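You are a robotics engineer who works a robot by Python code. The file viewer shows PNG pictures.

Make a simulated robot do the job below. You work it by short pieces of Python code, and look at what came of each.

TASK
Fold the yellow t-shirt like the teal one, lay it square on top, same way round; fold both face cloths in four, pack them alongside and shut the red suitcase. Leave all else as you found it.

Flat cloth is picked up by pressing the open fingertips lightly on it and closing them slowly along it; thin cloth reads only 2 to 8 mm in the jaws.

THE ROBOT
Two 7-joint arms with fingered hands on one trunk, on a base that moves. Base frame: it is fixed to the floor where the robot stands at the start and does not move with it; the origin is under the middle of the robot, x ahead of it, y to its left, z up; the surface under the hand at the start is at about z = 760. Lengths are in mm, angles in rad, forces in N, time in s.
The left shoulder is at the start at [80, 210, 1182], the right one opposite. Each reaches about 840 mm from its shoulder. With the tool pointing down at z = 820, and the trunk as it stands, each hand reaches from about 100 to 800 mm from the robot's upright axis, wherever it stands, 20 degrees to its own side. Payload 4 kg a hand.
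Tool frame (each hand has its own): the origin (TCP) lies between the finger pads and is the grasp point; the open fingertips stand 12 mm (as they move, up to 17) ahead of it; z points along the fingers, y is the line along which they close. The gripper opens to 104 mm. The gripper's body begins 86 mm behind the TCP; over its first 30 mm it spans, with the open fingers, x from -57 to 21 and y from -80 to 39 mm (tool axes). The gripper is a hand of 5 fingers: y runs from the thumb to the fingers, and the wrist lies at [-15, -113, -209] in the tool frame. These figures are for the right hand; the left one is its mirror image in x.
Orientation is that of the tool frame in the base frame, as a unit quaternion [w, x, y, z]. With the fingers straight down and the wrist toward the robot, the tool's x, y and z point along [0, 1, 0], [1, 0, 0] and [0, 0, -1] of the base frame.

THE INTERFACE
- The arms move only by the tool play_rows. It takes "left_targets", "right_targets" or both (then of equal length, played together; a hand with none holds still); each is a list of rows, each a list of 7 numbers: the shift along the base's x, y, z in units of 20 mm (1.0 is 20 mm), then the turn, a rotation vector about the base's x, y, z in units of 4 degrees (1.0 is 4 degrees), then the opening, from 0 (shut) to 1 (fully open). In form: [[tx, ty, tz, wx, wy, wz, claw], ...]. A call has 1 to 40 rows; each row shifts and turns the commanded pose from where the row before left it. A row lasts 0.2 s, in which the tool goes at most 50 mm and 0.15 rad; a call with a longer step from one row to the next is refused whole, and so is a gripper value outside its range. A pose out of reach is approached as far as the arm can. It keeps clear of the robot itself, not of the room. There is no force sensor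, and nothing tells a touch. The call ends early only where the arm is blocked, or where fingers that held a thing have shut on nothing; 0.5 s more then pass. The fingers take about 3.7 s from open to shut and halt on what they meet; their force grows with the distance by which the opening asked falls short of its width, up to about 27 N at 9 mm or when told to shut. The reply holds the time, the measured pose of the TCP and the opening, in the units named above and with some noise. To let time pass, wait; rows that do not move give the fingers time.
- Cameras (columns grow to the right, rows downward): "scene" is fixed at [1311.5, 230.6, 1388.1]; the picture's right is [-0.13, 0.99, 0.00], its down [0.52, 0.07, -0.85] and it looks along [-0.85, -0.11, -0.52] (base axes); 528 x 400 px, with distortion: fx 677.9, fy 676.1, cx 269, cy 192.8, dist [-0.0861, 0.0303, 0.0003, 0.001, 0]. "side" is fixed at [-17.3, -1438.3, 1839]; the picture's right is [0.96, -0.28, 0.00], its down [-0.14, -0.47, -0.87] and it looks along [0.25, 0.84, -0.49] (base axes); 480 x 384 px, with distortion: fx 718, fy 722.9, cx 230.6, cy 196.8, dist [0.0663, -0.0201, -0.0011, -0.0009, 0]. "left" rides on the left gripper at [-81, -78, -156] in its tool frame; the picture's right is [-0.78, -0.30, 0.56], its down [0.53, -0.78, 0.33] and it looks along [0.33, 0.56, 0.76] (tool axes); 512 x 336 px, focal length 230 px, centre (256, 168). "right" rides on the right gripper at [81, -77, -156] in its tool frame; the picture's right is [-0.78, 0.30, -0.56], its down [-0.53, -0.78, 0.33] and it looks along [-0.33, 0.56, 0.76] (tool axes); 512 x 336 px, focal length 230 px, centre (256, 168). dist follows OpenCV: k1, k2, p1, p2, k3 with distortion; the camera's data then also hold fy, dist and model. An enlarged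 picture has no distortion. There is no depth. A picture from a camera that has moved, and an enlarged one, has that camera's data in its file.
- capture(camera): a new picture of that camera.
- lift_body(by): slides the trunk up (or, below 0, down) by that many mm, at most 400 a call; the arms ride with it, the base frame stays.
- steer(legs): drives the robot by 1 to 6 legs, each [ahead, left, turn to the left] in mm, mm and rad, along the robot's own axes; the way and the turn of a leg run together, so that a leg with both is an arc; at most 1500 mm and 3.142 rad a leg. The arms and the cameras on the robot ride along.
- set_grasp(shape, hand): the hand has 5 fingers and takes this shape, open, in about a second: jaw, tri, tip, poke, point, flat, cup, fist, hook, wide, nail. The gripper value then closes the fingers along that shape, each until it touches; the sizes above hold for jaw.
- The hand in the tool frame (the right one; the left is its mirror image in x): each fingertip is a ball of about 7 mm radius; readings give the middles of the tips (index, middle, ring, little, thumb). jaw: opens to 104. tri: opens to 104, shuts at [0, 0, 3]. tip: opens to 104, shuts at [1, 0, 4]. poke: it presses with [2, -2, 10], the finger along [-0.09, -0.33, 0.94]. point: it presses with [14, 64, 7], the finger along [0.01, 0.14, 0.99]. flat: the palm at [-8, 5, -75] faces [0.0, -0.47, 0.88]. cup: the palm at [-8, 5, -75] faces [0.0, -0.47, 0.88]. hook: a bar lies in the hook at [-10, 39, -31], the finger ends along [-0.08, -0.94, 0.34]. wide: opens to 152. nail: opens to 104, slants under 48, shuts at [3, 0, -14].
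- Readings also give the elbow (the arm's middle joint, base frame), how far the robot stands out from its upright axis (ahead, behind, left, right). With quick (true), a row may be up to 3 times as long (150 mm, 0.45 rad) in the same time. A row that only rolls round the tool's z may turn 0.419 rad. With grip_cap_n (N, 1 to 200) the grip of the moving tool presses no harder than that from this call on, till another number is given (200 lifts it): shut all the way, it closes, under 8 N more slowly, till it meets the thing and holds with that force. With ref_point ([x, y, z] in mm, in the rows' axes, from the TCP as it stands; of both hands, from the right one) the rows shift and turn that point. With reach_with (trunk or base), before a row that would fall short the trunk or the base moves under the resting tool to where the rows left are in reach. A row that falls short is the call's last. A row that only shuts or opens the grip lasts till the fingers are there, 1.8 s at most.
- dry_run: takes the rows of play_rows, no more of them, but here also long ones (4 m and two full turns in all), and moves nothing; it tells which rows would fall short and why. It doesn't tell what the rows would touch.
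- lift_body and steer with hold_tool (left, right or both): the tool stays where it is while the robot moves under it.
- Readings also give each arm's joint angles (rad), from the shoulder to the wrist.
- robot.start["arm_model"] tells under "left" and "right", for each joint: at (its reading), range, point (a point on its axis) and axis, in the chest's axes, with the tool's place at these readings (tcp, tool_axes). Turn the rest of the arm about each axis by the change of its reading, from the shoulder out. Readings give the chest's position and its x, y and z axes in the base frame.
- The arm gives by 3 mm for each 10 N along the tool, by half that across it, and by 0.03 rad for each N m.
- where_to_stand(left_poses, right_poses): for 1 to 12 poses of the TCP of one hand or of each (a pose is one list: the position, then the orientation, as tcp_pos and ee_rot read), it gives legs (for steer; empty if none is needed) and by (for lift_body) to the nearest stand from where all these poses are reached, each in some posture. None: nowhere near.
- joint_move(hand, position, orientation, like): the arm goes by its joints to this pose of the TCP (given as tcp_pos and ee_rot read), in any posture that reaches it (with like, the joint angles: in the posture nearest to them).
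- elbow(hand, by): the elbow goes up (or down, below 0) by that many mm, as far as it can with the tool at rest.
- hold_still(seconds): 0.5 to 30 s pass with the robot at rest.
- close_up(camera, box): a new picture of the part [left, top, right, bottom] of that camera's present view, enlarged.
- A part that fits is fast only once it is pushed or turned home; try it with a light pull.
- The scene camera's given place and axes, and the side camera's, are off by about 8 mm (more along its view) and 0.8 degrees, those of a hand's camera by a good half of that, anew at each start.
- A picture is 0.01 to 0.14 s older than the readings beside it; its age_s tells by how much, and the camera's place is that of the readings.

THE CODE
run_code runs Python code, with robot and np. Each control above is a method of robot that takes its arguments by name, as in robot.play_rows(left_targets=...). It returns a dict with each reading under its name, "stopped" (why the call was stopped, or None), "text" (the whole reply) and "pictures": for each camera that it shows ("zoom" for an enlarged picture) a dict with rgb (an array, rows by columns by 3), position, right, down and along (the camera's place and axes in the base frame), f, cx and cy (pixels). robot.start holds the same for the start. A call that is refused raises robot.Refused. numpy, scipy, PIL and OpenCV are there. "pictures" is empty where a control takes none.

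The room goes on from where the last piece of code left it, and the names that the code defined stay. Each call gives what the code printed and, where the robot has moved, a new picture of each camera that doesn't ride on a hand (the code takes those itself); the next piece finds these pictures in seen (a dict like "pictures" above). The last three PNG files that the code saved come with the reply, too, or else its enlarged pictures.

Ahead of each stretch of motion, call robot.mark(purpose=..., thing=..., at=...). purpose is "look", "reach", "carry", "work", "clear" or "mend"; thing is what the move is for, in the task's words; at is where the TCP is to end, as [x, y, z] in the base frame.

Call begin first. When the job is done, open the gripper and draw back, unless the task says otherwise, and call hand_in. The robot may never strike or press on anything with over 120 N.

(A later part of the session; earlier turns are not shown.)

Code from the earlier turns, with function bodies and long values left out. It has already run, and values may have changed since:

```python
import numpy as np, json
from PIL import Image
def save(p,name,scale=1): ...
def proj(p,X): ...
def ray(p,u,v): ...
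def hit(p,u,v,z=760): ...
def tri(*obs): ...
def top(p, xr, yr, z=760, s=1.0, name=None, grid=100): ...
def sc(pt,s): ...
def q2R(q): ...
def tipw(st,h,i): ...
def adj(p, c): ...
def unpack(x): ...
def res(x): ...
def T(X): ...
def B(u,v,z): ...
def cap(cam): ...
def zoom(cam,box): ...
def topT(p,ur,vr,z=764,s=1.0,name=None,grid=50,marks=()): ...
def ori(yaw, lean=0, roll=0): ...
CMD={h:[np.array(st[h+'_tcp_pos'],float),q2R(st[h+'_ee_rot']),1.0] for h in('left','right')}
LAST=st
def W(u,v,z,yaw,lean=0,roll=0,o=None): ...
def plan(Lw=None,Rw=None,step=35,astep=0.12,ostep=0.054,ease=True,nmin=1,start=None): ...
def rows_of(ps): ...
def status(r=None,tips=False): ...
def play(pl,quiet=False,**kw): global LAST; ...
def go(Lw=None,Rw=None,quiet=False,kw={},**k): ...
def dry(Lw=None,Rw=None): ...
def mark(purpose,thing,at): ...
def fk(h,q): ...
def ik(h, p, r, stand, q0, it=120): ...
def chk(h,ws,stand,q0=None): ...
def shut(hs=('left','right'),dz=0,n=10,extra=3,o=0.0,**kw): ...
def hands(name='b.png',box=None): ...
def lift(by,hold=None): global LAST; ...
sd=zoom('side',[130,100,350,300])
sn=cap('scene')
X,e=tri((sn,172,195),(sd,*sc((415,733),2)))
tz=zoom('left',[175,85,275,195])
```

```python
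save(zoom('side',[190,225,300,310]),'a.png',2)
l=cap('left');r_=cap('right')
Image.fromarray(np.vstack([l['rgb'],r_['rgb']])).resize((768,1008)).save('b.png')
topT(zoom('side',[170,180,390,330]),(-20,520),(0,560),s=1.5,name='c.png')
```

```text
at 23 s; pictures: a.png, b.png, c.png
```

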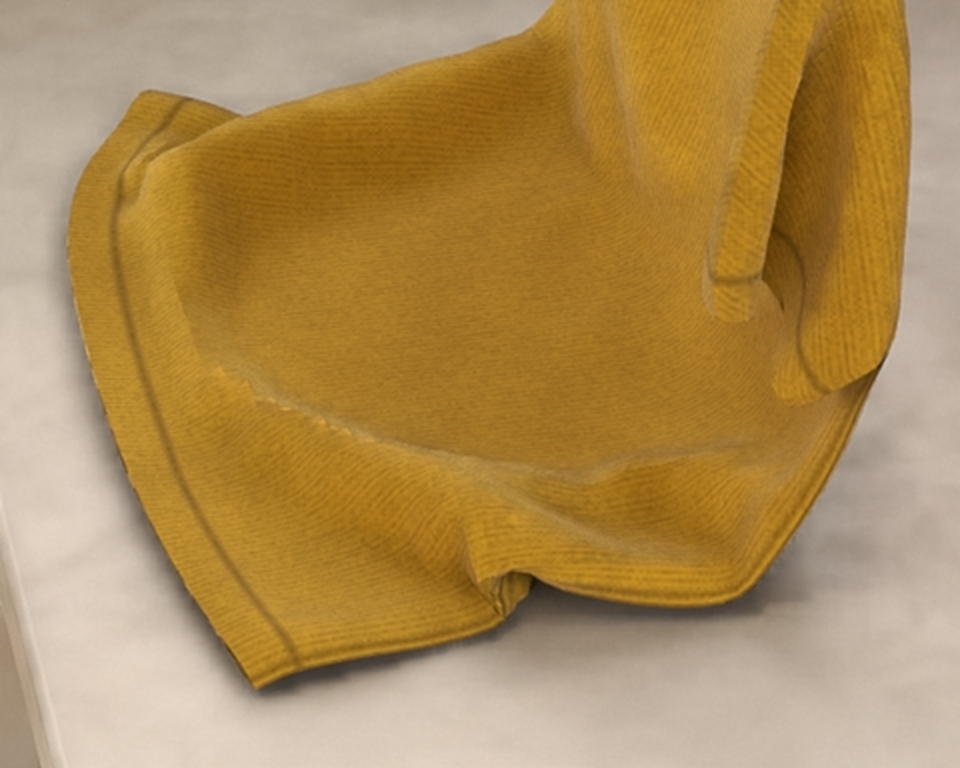

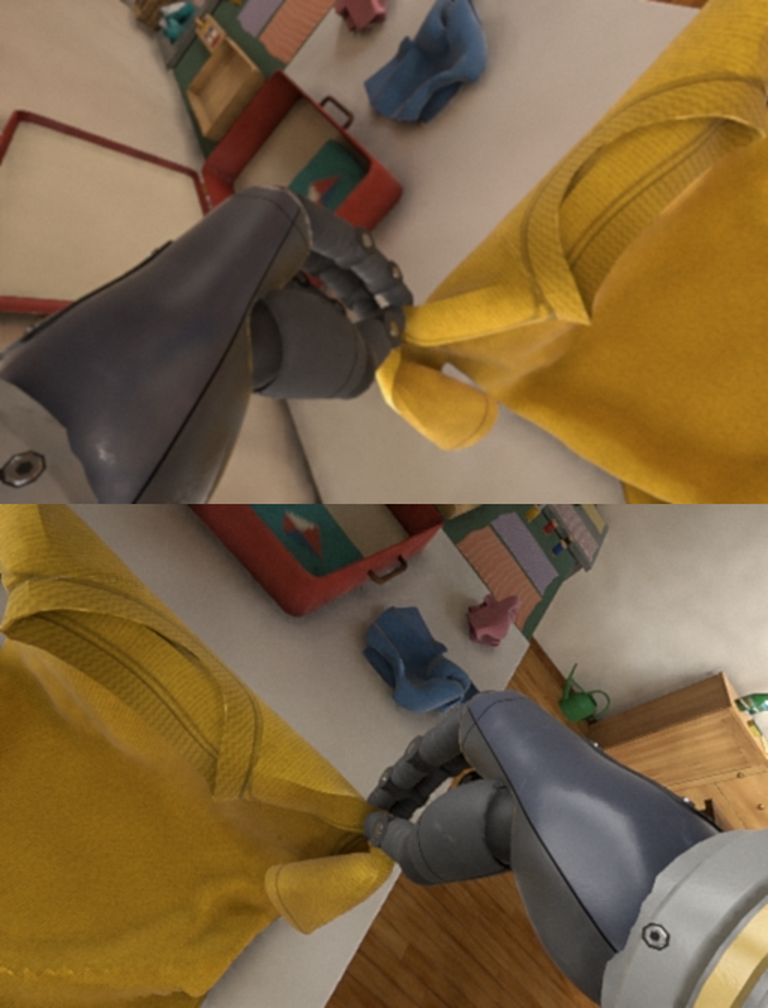

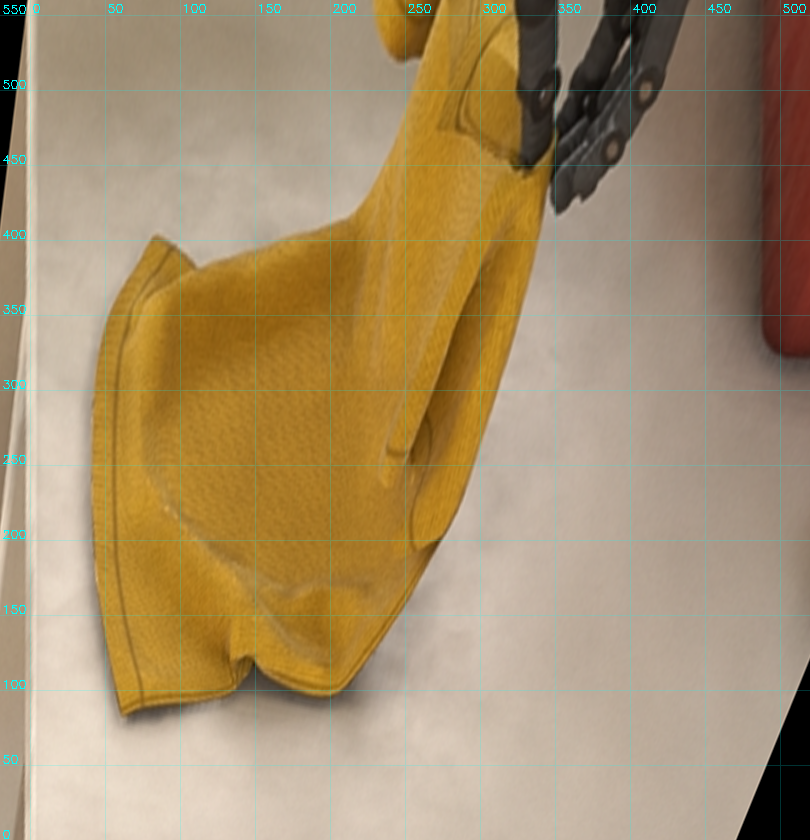

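```python
r=lift(-290,'both');status()
r=go([W(340,379,870,-12),W(428,380,795,-10)],[W(340,133,870,12),W(428,132,795,10)],step=25)
save(zoom('side',[190,180,370,320]),'a.png',2)
topT(cap('scene'),(-20,520),(0,560),s=1.5,name='c.png')
```

```text
left T [244.  377.2 966.3] err [-1.1 -0.7  1.3] ang 0.1 w 5.2 elbowT [-79.5 532.2 998. ] q [ 0.75  1.   -0.91  1.66  0.84 -1.52  0.13]
right T [244.8 132.6 966. ] err [-0.3 -1.4  1. ] ang 0.1 w 2.0 elbowT [-20.   -9.6 938. ] q [-0.3   0.75 -0.1   1.68 -0.07 -1.79  0.19]
t 27.5 stopped None base [2.1, 0.7, -0.005] chest [3.4, 1.0, 1170.5]
left T [427.8 378.6 796.1] err [-0.4 -1.4  1.1] ang 0.2 w 5.2 elbowT [  15.6  432.1 1030. ] q [ 0.22  1.13 -0.82  0.44  0.86 -0.81 -0.22]
right T [427.4 130.  795.1] err [-0.7 -2.   0.1] ang 0.4 w 2.0 elbowT [ 33.1  -8.  990. ] q [-0.22  0.99 -0.06  0.57 -0.07 -0.92  0.21]
t 30.7 stopped None base [2.1, 0.7, -0.005] chest [4.5, 0.6, 1170.6]
at 32 s; pictures: scene, side, a.png, c.png
```

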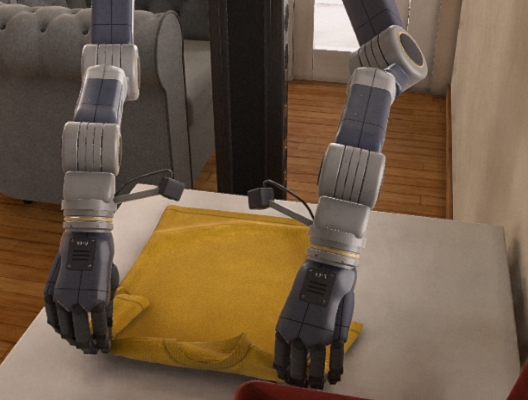

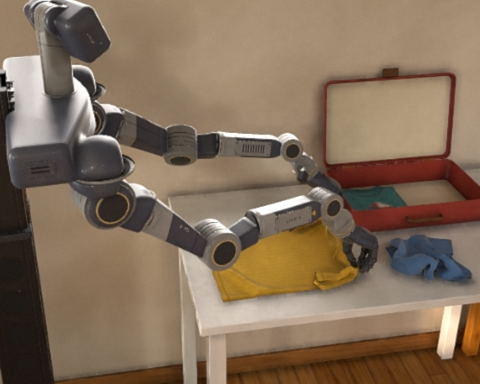

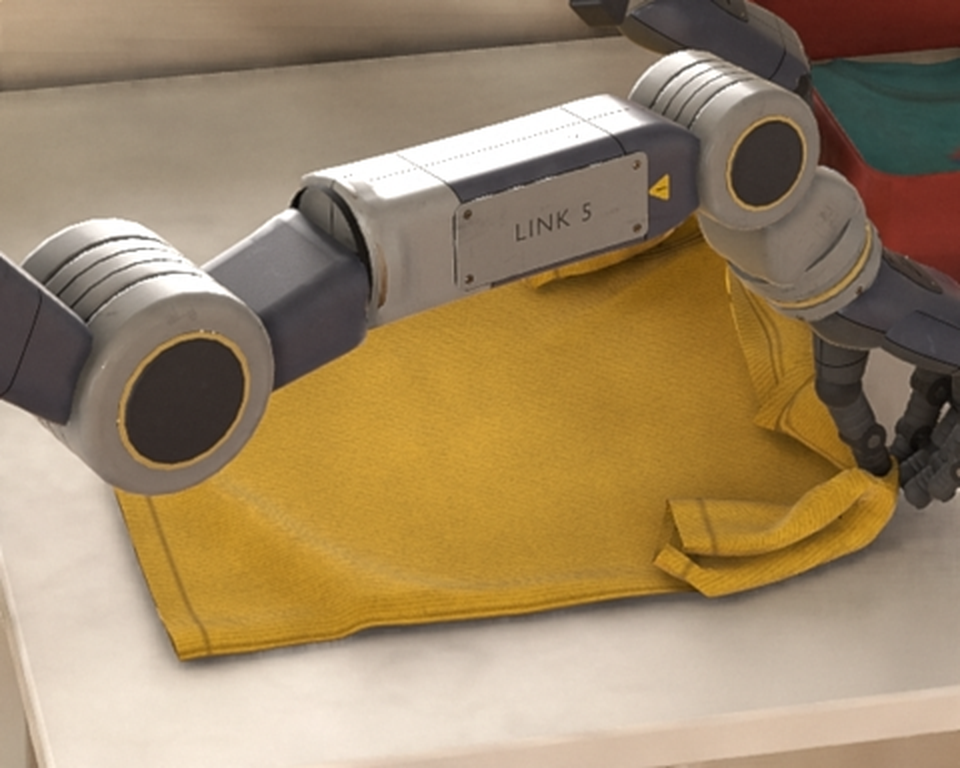

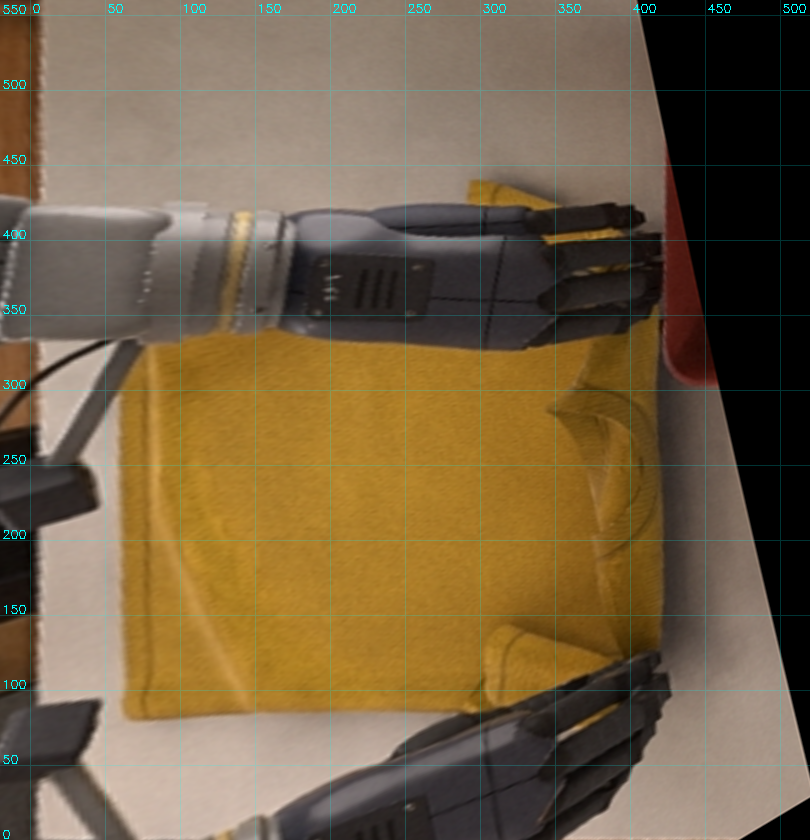

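```python
mark('clear','yellow t-shirt',B(400,385,880))
r=go([W(424,380,796,-10,o=26),W(420,382,830,-10,o=36),W(400,385,880,-10,o=36)],[W(424,132,796,10,o=26),W(420,130,830,10,o=36),W(400,127,880,10,o=36)],step=25)
save(zoom('side',[190,180,370,320]),'a.png',2)
l=cap('left');r_=cap('right')
Image.fromarray(np.vstack([l['rgb'],r_['rgb']])).resize((768,1008)).save('b.png')
topT(cap('scene'),(-20,520),(-20,560),s=1.5,name='c.png')
```

```text
left T [399.5 384.3 879.8] err [-0.6 -0.6 -0.2] ang 0.2 w 35.6 elbowT [  -3.2  474.7 1032. ] q [ 0.39  1.14 -0.88  0.84  0.81 -1.07 -0.04]
right T [399.  125.6 880.2] err [-1.1 -1.3  0.2] ang 0.4 w 31.8 elbowT [ 25.2  -9.7 980. ] q [-0.22  0.95 -0.06  0.93 -0.06 -1.25  0.19]
t 35.1 stopped None base [2.1, 0.7, -0.005] chest [4.3, 0.8, 1170.3]
at 35 s; pictures: scene, side, a.png, b.png, c.png
```

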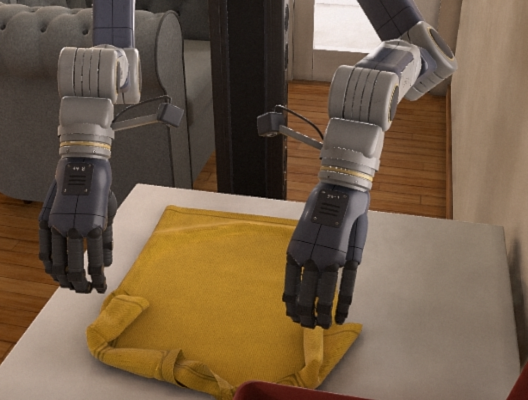

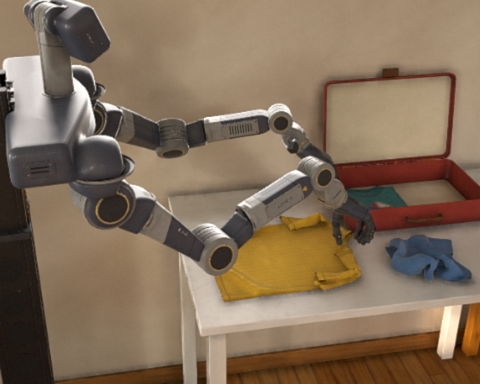

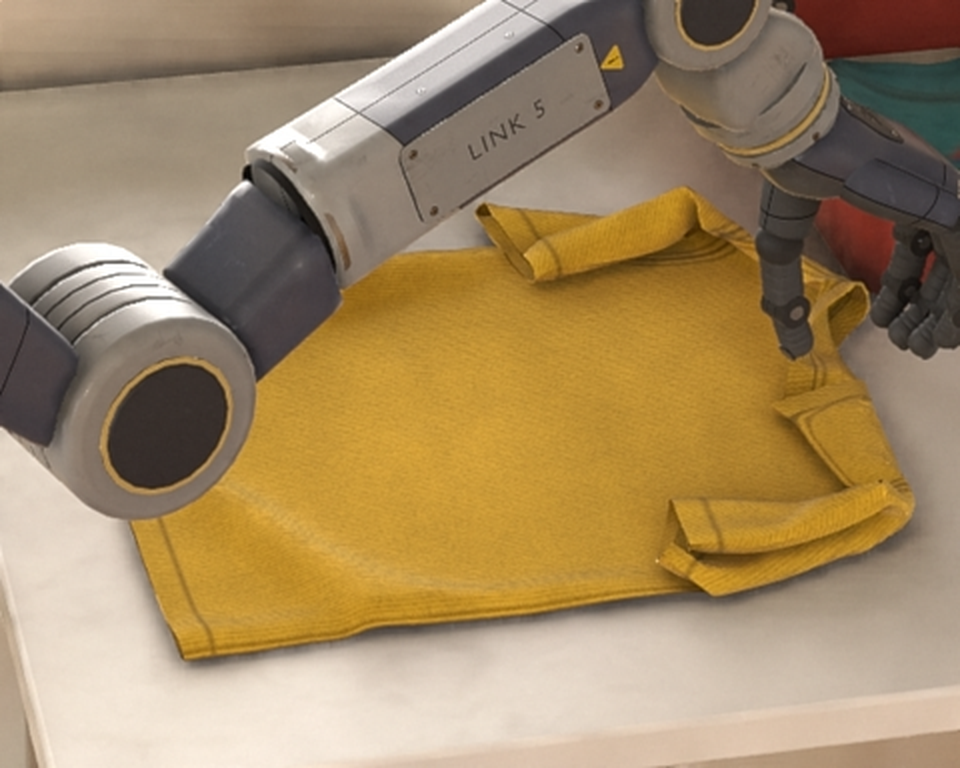

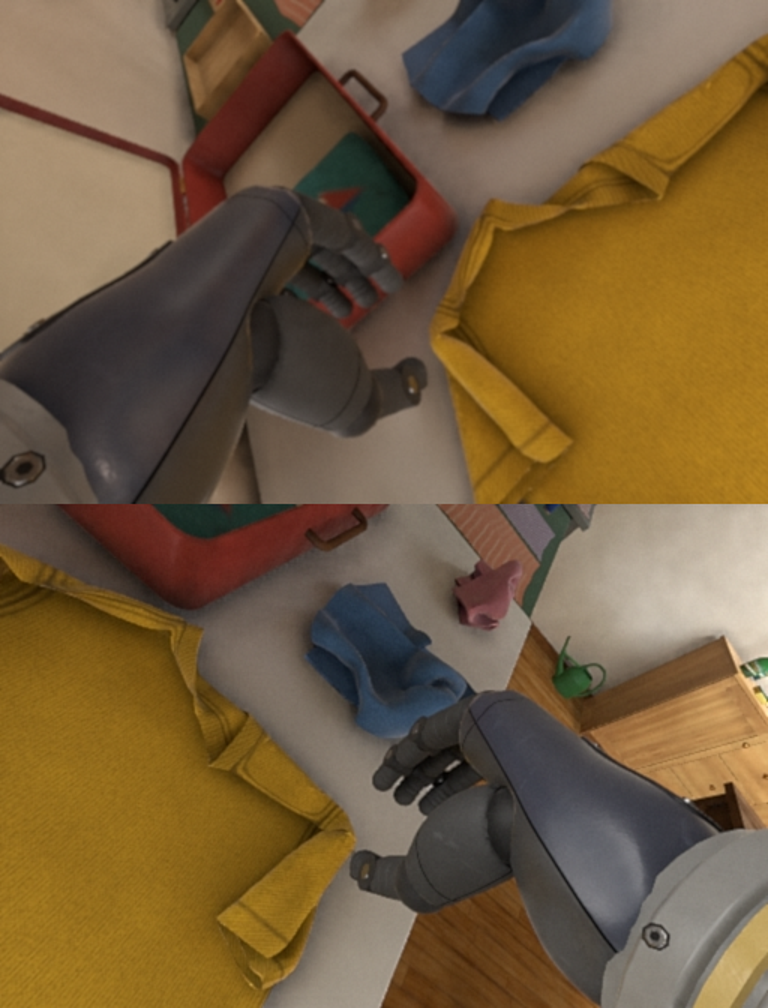

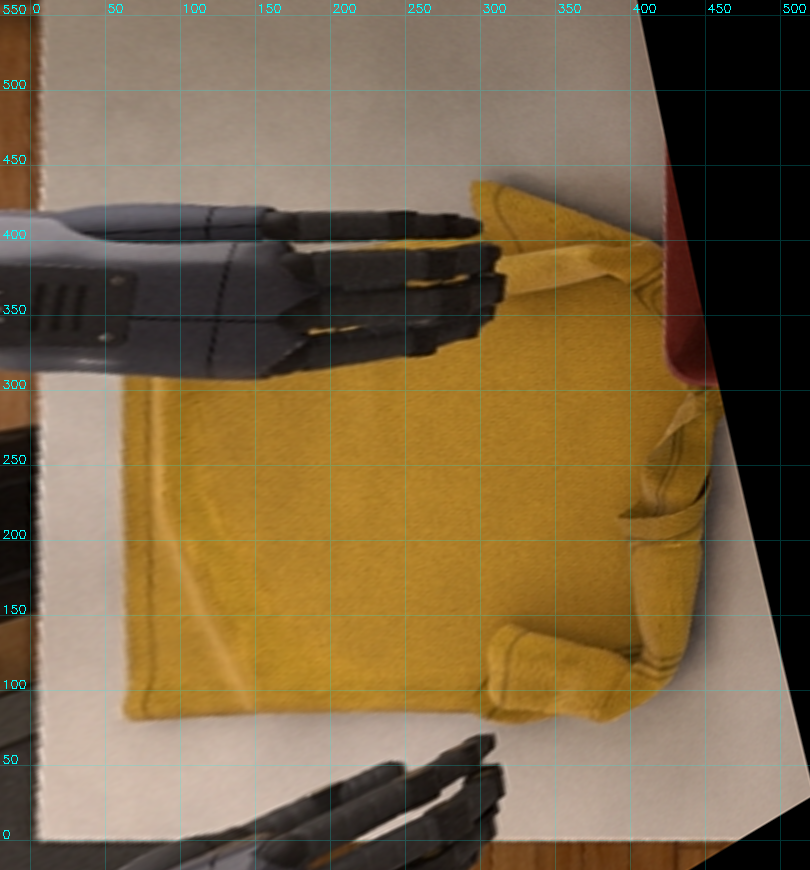

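```python
s1=zoom('side',[265,205,370,300]);save(s1,'a.png',2)
s2=zoom('scene',[70,275,250,400]);s3=zoom('scene',[220,275,400,400])
Image.fromarray(np.vstack([s2['rgb'],s3['rgb']])).resize((792,1200),Image.LANCZOS).save('b.png')
l=zoom('left',[270,110,430,336]);r_=zoom('right',[100,110,260,336])
Image.fromarray(np.vstack([l['rgb'],r_['rgb']])).resize((896,1176),Image.LANCZOS).save('c.png')
```

```text
at 35 s; pictures: a.png, b.png, c.png
```

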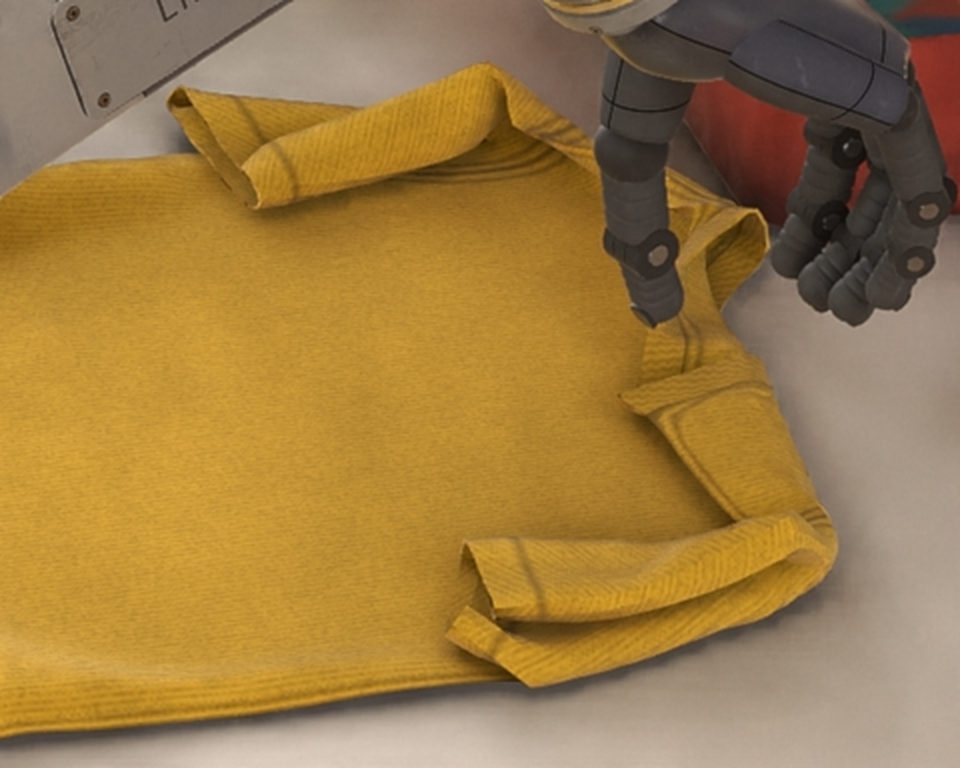

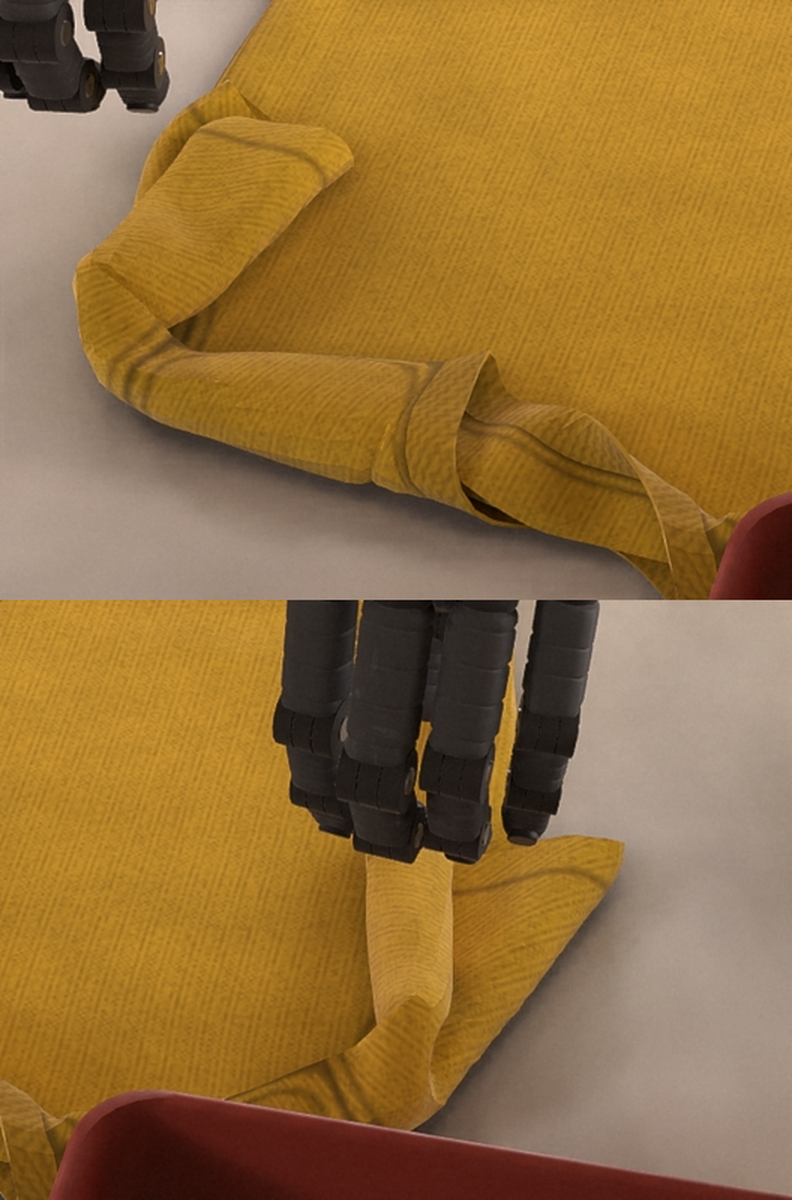

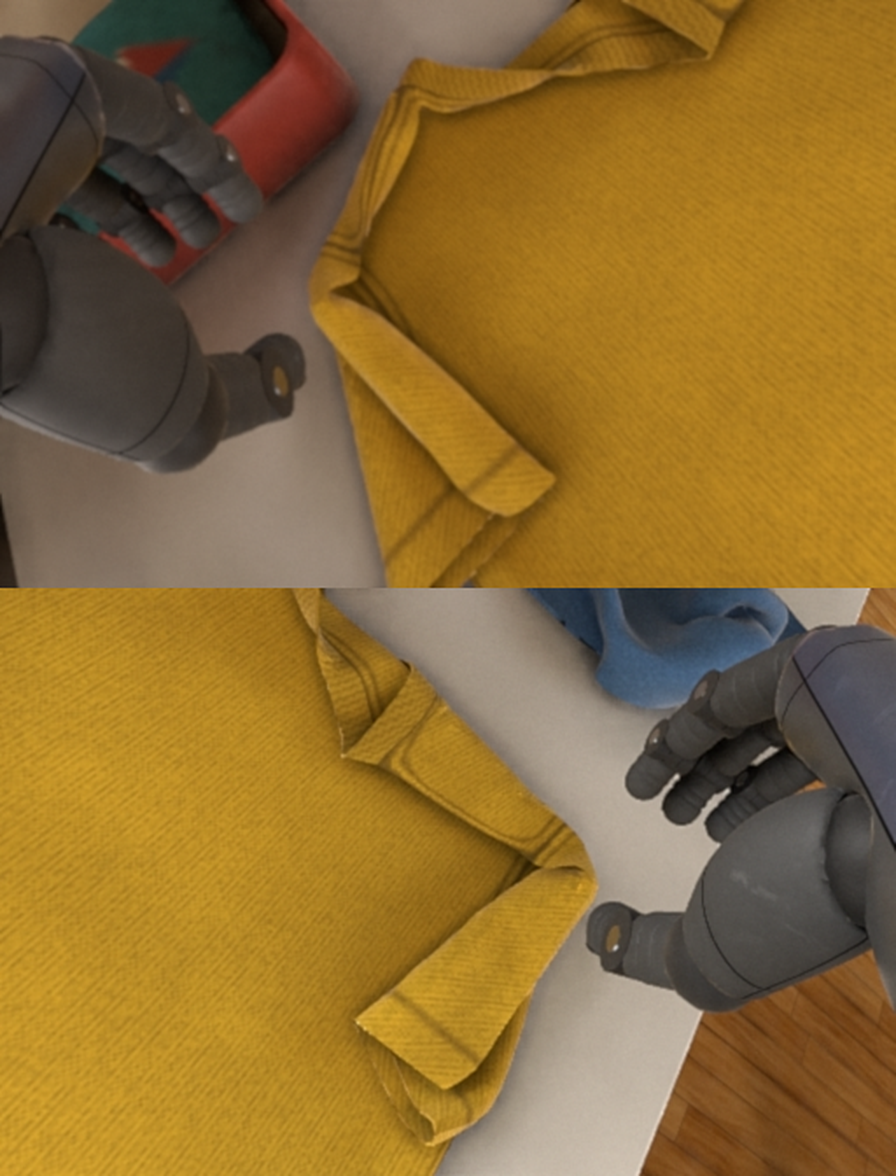

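```python
def TH(u,v,z,yaw,lean=45,roll=0,o=104):
    r=ori(yaw,lean,roll); return (B(u,v,z)-r.apply([0,-(o/2+7.5),2.3]),r,o/104)
Lw=[TH(350,335,810,-15),TH(350,338,773,-15)];Rw=[TH(358,168,810,15),TH(358,165,773,15)]
Lw2=[TH(392,425,772,0),TH(412,495,772,5)];Rw2=[TH(405,80,772,0),TH(420,12,772,-5)]
r=dry(Lw+Lw2,Rw+Rw2)
s=(-293,124,5,1170);chk('left',Lw+Lw2,s);chk('right',Rw+Rw2,s)
```

```text
every row is in reach
left fingertips at the last pose, as now bent (base frame): [[796.0, 303.0, 831.0], [796.0, 320.0, 831.0], [794.0, 336.0, 835.0], [786.0, 352.0, 844.0], [759.0, 308.0, 796.0]]
right fingertips at the last pose, as now bent (base frame): [[762.0, -179.0, 831.0], [759.0, -195.0, 831.0], [754.0, -211.0, 834.0], [744.0, -225.0, 844.0], [725.0, -178.0, 796.0]]
  left [389.1 324.5 853.7] err 0 0 lim 0.47 q [ 0.7   0.69 -1.21  1.16  0.9  -0.04 -0.25] elbow [-115.  485.  936.]
  left [389.1 327.5 816.7] err 0 0 lim 0.55 q [ 0.7   0.76 -1.4   1.04  0.98  0.13 -0.2 ] elbow [-104.  498.  951.]
  left [432.4 425.  815.7] err 0 0 lim 0.38 q [ 0.54  0.72 -0.97  0.83  1.    0.11 -0.4 ] elbow [-90. 464. 938.]
  left [452.3 498.5 815.7] err 0 0 lim 0.56 q [ 0.56  0.9  -1.2   0.59  1.03  0.23 -0.13] elbow [-62. 493. 978.]
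  right [397.1 178.5 853.7] err 0 0 lim 0.28 q [-0.46  0.48  0.16  1.11 -0.81 -0.22  0.75] elbow [-95. -13. 895.]
  right [397.1 175.5 816.7] err 0 0 lim 0.43 q [-0.68  0.51  0.57  1.   -1.24 -0.04  0.97] elbow [-108.   21.  901.]
  right [445.4  80.  815.7] err 0 0 lim 0.54 q [-0.78  0.83  1.39  0.89 -1.25  0.19  0.35] elbow [-70. 101. 966.]
  right [460.3   8.5 815.7] err 0 0 lim 0.51 q [-0.64  0.79  1.3   0.89 -1.28  0.17  0.46] elbow [-53.  76. 957.]
at 35 s; pictures: scene, side
```

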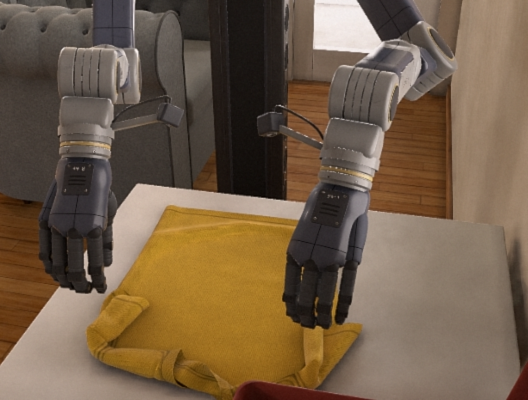

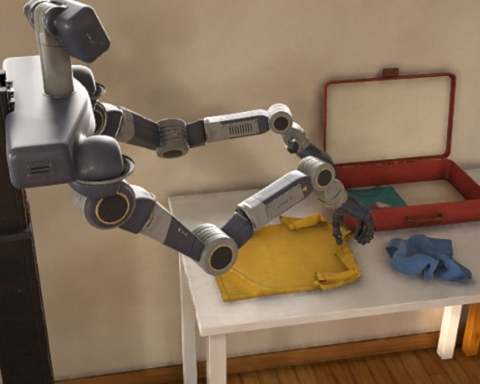

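```python
mark('work','yellow t-shirt (smooth the sleeves out)',Lw2[-1])
go(Lw,Rw,step=25)
save(zoom('side',[250,180,380,310]),'a.png',2)
go(Lw2,Rw2,step=18)
save(zoom('side',[250,180,380,310]),'b.png',2)
topT(cap('scene'),(-20,520),(-40,560),s=1.5,name='c.png')
```

```text
left T [388.8 326.6 817.7] err [-0.3 -0.9  1. ] ang 0.4 w 98.0 elbowT [-110.1  492.4  943. ] q [ 0.71  0.73 -1.35  1.07  0.87  0.09 -0.14]
right T [396.3 174.2 817.5] err [-0.8 -1.2  0.8] ang 0.3 w 99.2 elbowT [-107.5    3.8  896. ] q [-0.6   0.48  0.4   1.03 -1.29 -0.09  1.12]
t 39.4 stopped None base [2.1, 0.7, -0.005] chest [3.3, 0.9, 1170.7]
left T [452.  497.7 816.3] err [-0.4 -0.8  0.6] ang 0.3 w 98.0 elbowT [-68.6 488.  967. ] q [ 0.57  0.86 -1.08  0.64  0.86  0.18 -0.07]
right T [459.6   7.  816.2] err [-0.9 -1.4  0.5] ang 0.3 w 99.2 elbowT [-71.2 -10.1 906. ] q [-0.35  0.56  0.45  0.92 -1.76 -0.17  1.55]
t 42.8 stopped None base [2.1, 0.7, -0.005] chest [3.7, 0.8, 1170.3]
at 43 s; pictures: scene, side, a.png, b.png, c.png
```

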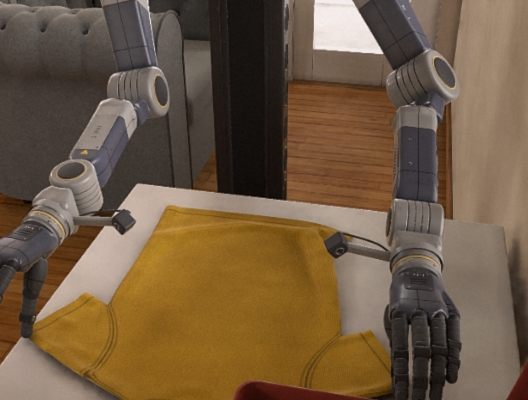

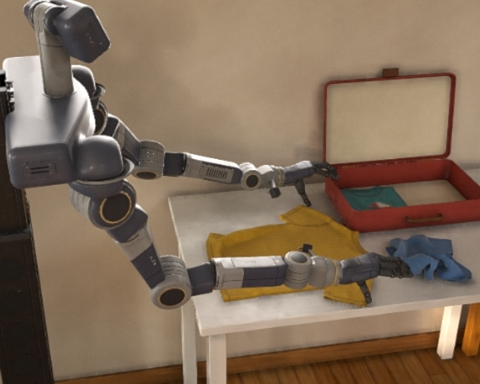

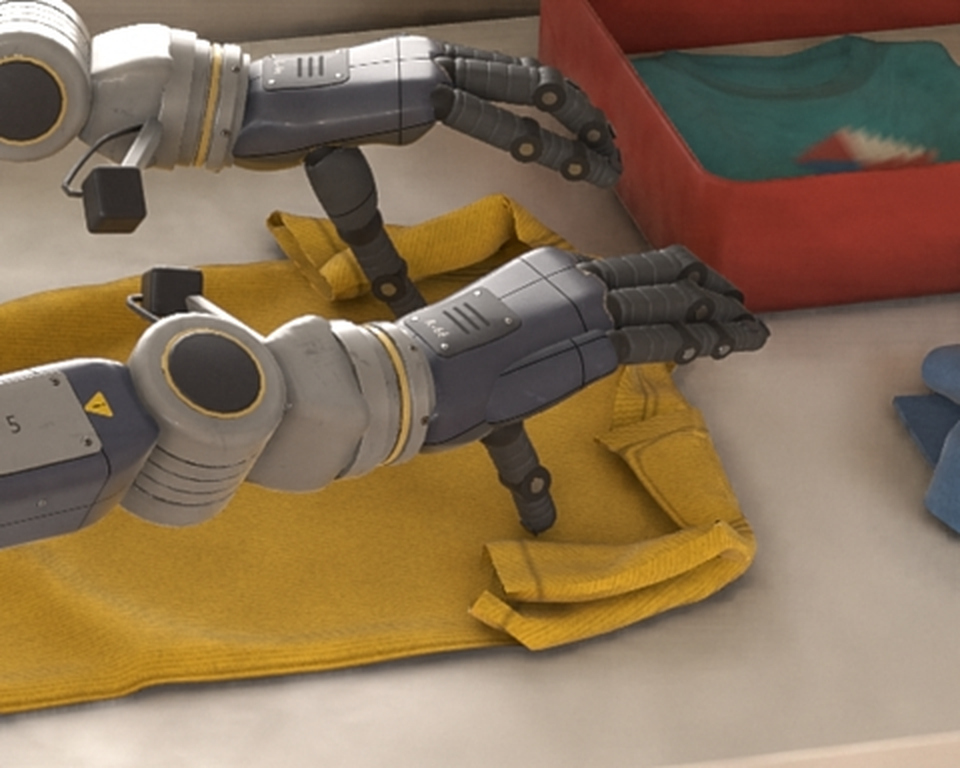

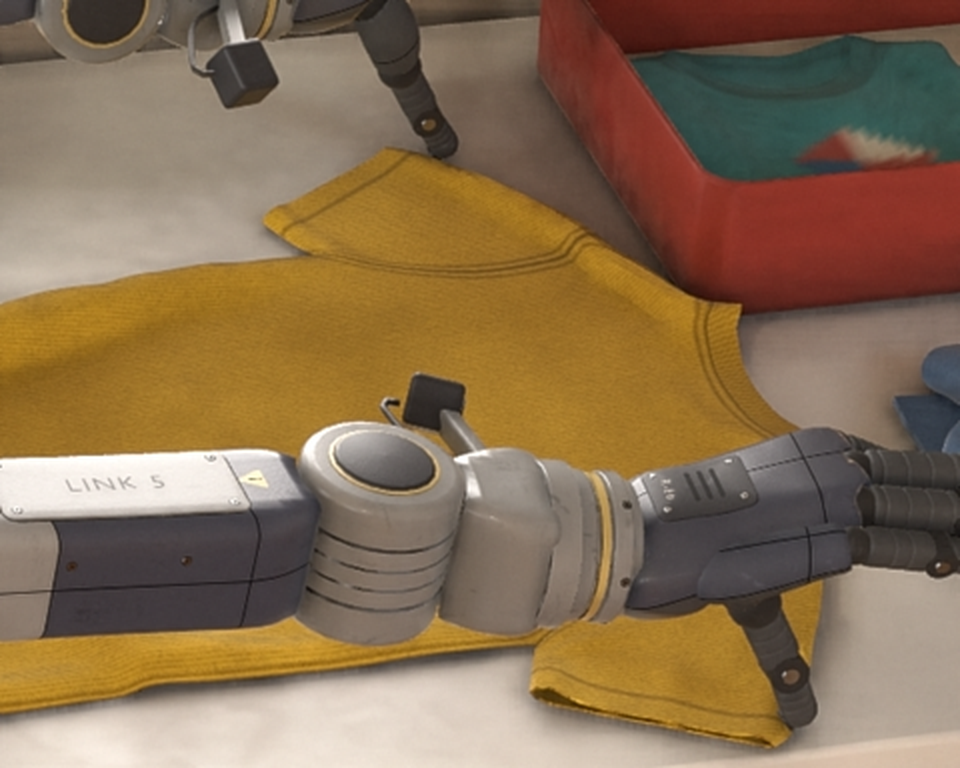

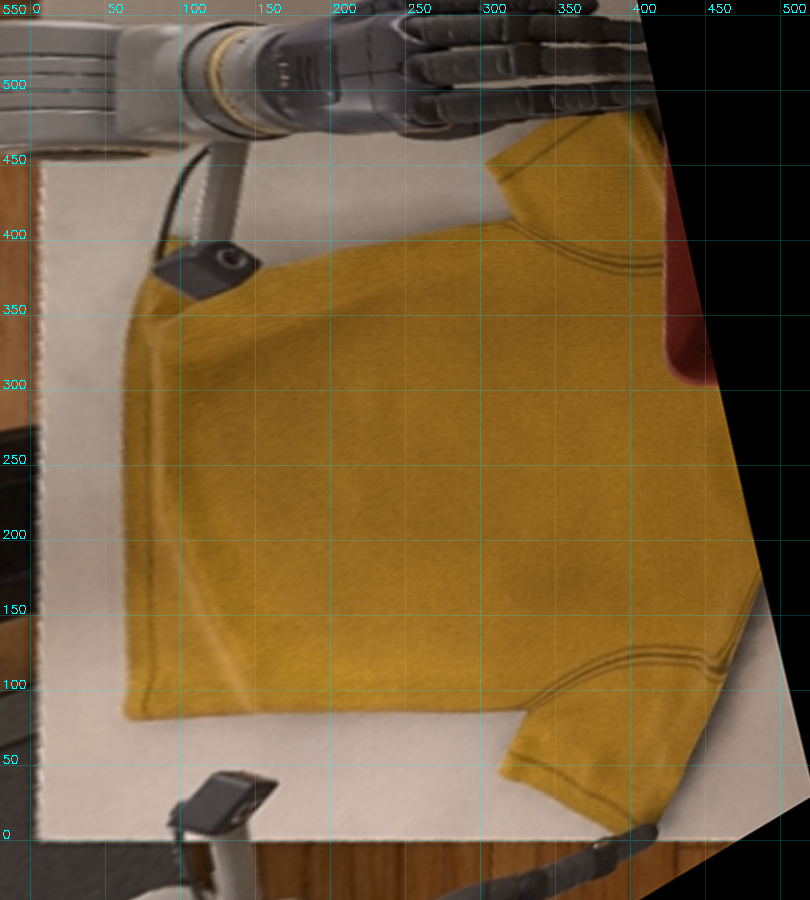

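```python
mark('reach','yellow t-shirt (hem corners)',B(95,385,830))
go([W(400,480,865,0,35,o=95),W(110,400,850,-10,0,o=44)],[W(400,30,865,0,35,o=95),W(100,105,850,10,0,o=44)],step=35)
save(zoom('side',[190,205,300,310]),'a.png',2)
save(zoom('scene',[230,180,400,330]),'b.png',2)
Lc=cap('left');Rc=cap('right')
a=topT(Lc,(0,540),(240,540),s=1.8);b=topT(Rc,(0,540),(-40,260),s=1.8)
Image.fromarray(np.vstack([a,b])).save('c.png')
```

```text
left T [108.7 399.9 850.6] err [-1.3  0.1  0.6] ang 0.2 w 45.0 elbowT [-232.1  383.4  873. ] q [ 1.11  0.18 -0.88  2.07  0.41 -1.57 -0.33]
right T [ 99.3 104.1 850.6] err [-0.7 -0.8  0.6] ang 0.2 w 43.0 elbowT [-189.4  -81.7  870. ] q [-0.34  0.08 -0.26  2.11 -0.28 -1.61  0.42]
t 47.6 stopped None base [2.1, 0.7, -0.005] chest [1.8, 0.6, 1170.2]
at 48 s; pictures: scene, side, a.png, b.png, c.png
```

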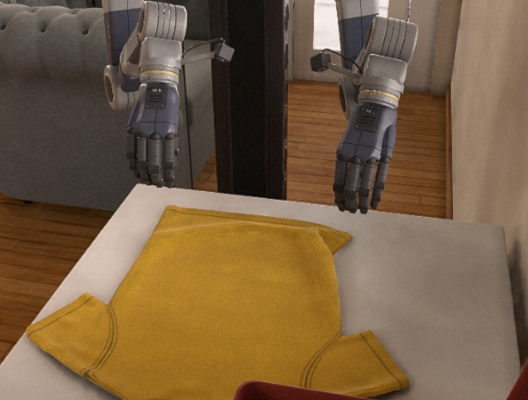

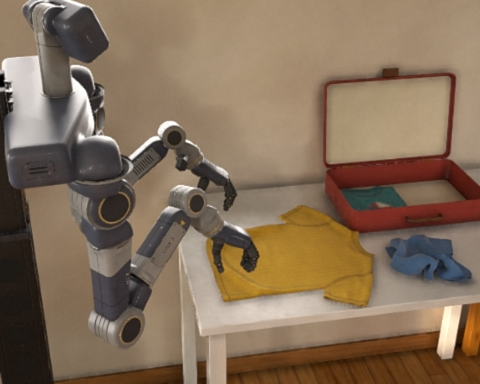

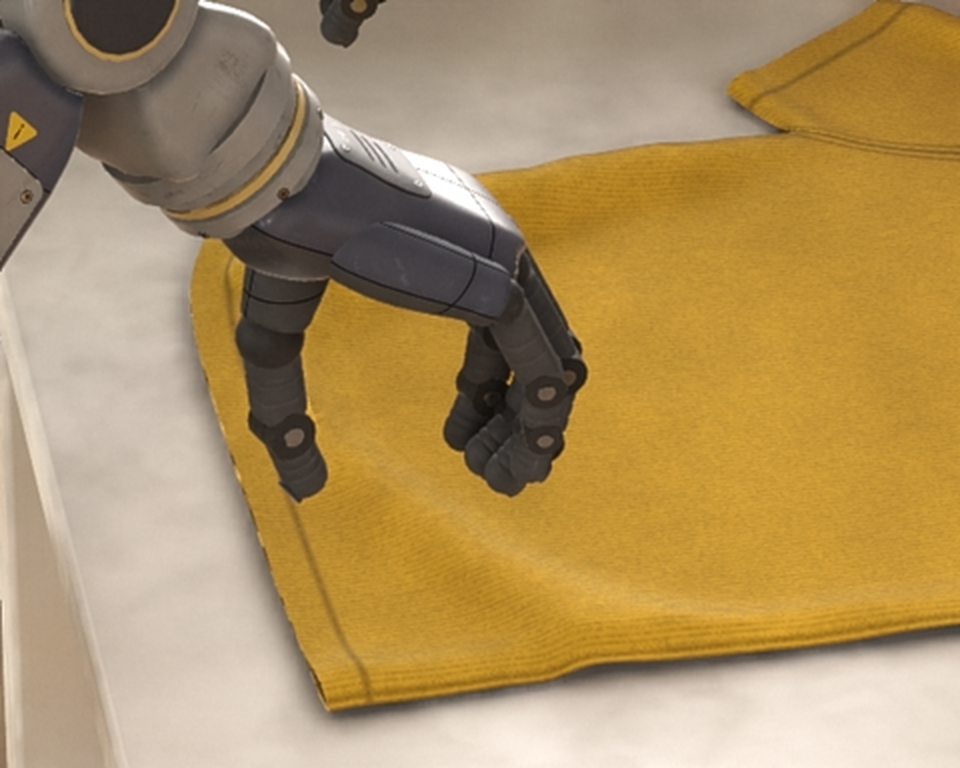

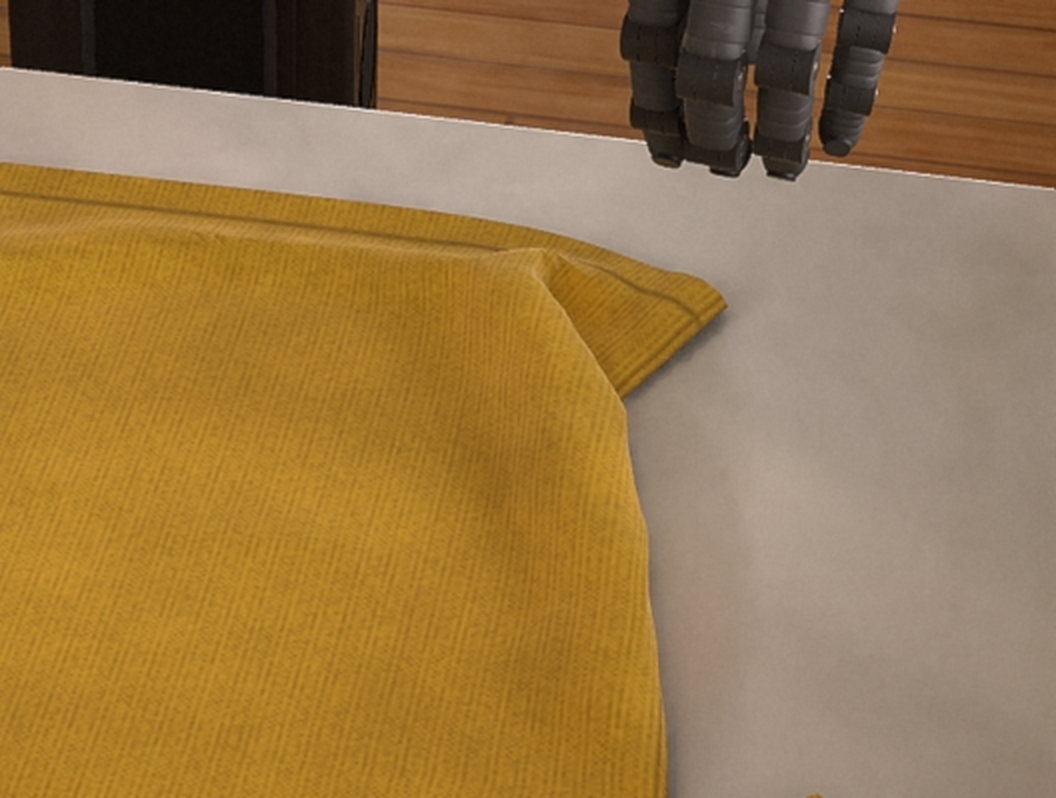

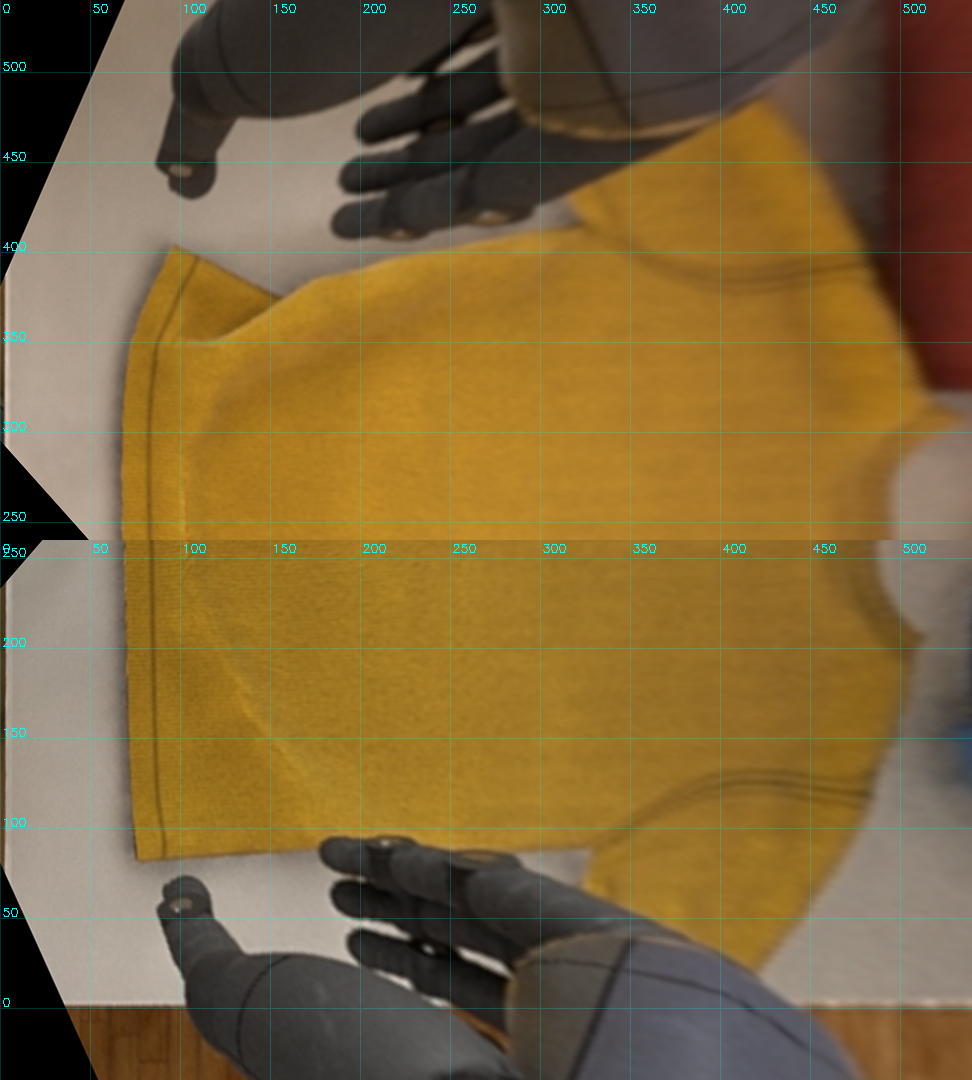

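```python
mark('work','yellow t-shirt (pull the hem straight)',B(41,399,771))
go([W(99,382,800,-10,o=8),W(98,381,770,-10,o=8)],[W(97,106,800,5,o=8),W(96,106,770,5,o=8)],step=15)
go([W(72,394,770,-3),W(42,400,770,0)],[W(82,106,770,3),W(50,105,770,0)],step=10)
go([W(42,400,830,0)],[W(50,105,830,0)],step=25)
save(zoom('side',[190,180,390,320]),'a.png',2)
topT(cap('scene'),(-20,520),(-40,560),s=1.5,name='c.png')
```

```text
left T [ 96.6 380.3 772.4] err [-1.4 -0.6  2.4] ang 0.4 w 7.8 elbowT [-267.  289.  876.] q [ 1.14 -0.15 -0.81  1.97  0.26 -1.32 -0.61]
right T [ 96.1 104.6 772.8] err [-0.  -1.4  2.8] ang 0.4 w 7.0 elbowT [-231.8 -101.4  873. ] q [-0.35 -0.08 -0.27  1.95 -0.38 -1.33  0.6 ]
t 50.2 stopped None base [2.1, 0.7, -0.005] chest [0.6, 0.1, 1170.4]
left T [ 41.8 398.4 773.6] err [-0.4 -1.6  3.6] ang 0.2 w 7.0 elbowT [-282.5  214.3  902. ] q [ 1.2  -0.41 -0.63  2.12  0.2  -1.3  -0.76]
right T [ 50.9 103.8 773.5] err [ 0.8 -1.3  3.5] ang 0.3 w 7.6 elbowT [-255.4 -118.6  878. ] q [-0.41 -0.18 -0.36  2.02 -0.53 -1.4   0.8 ]
t 52.6 stopped None base [2.1, 0.7, -0.005] chest [0.7, -0.4, 1170.6]
left T [ 40.4 399.3 831.7] err [-1.7 -0.6  1.7] ang 0.4 w 7.0 elbowT [-270.5  249.5  886. ] q [ 1.23 -0.28 -0.76  2.26  0.17 -1.52 -0.59]
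right T [ 49.  103.8 831.2] err [-1.1 -1.1  1.2] ang 0.1 w 7.8 elbowT [-224.7 -102.8  872. ] q [-0.42 -0.06 -0.39  2.15 -0.51 -1.64  0.73]
t 54.1 stopped None base [2.1, 0.7, -0.005] chest [1.3, 0.3, 1170.5]
at 54 s; pictures: scene, side, a.png, c.png
```

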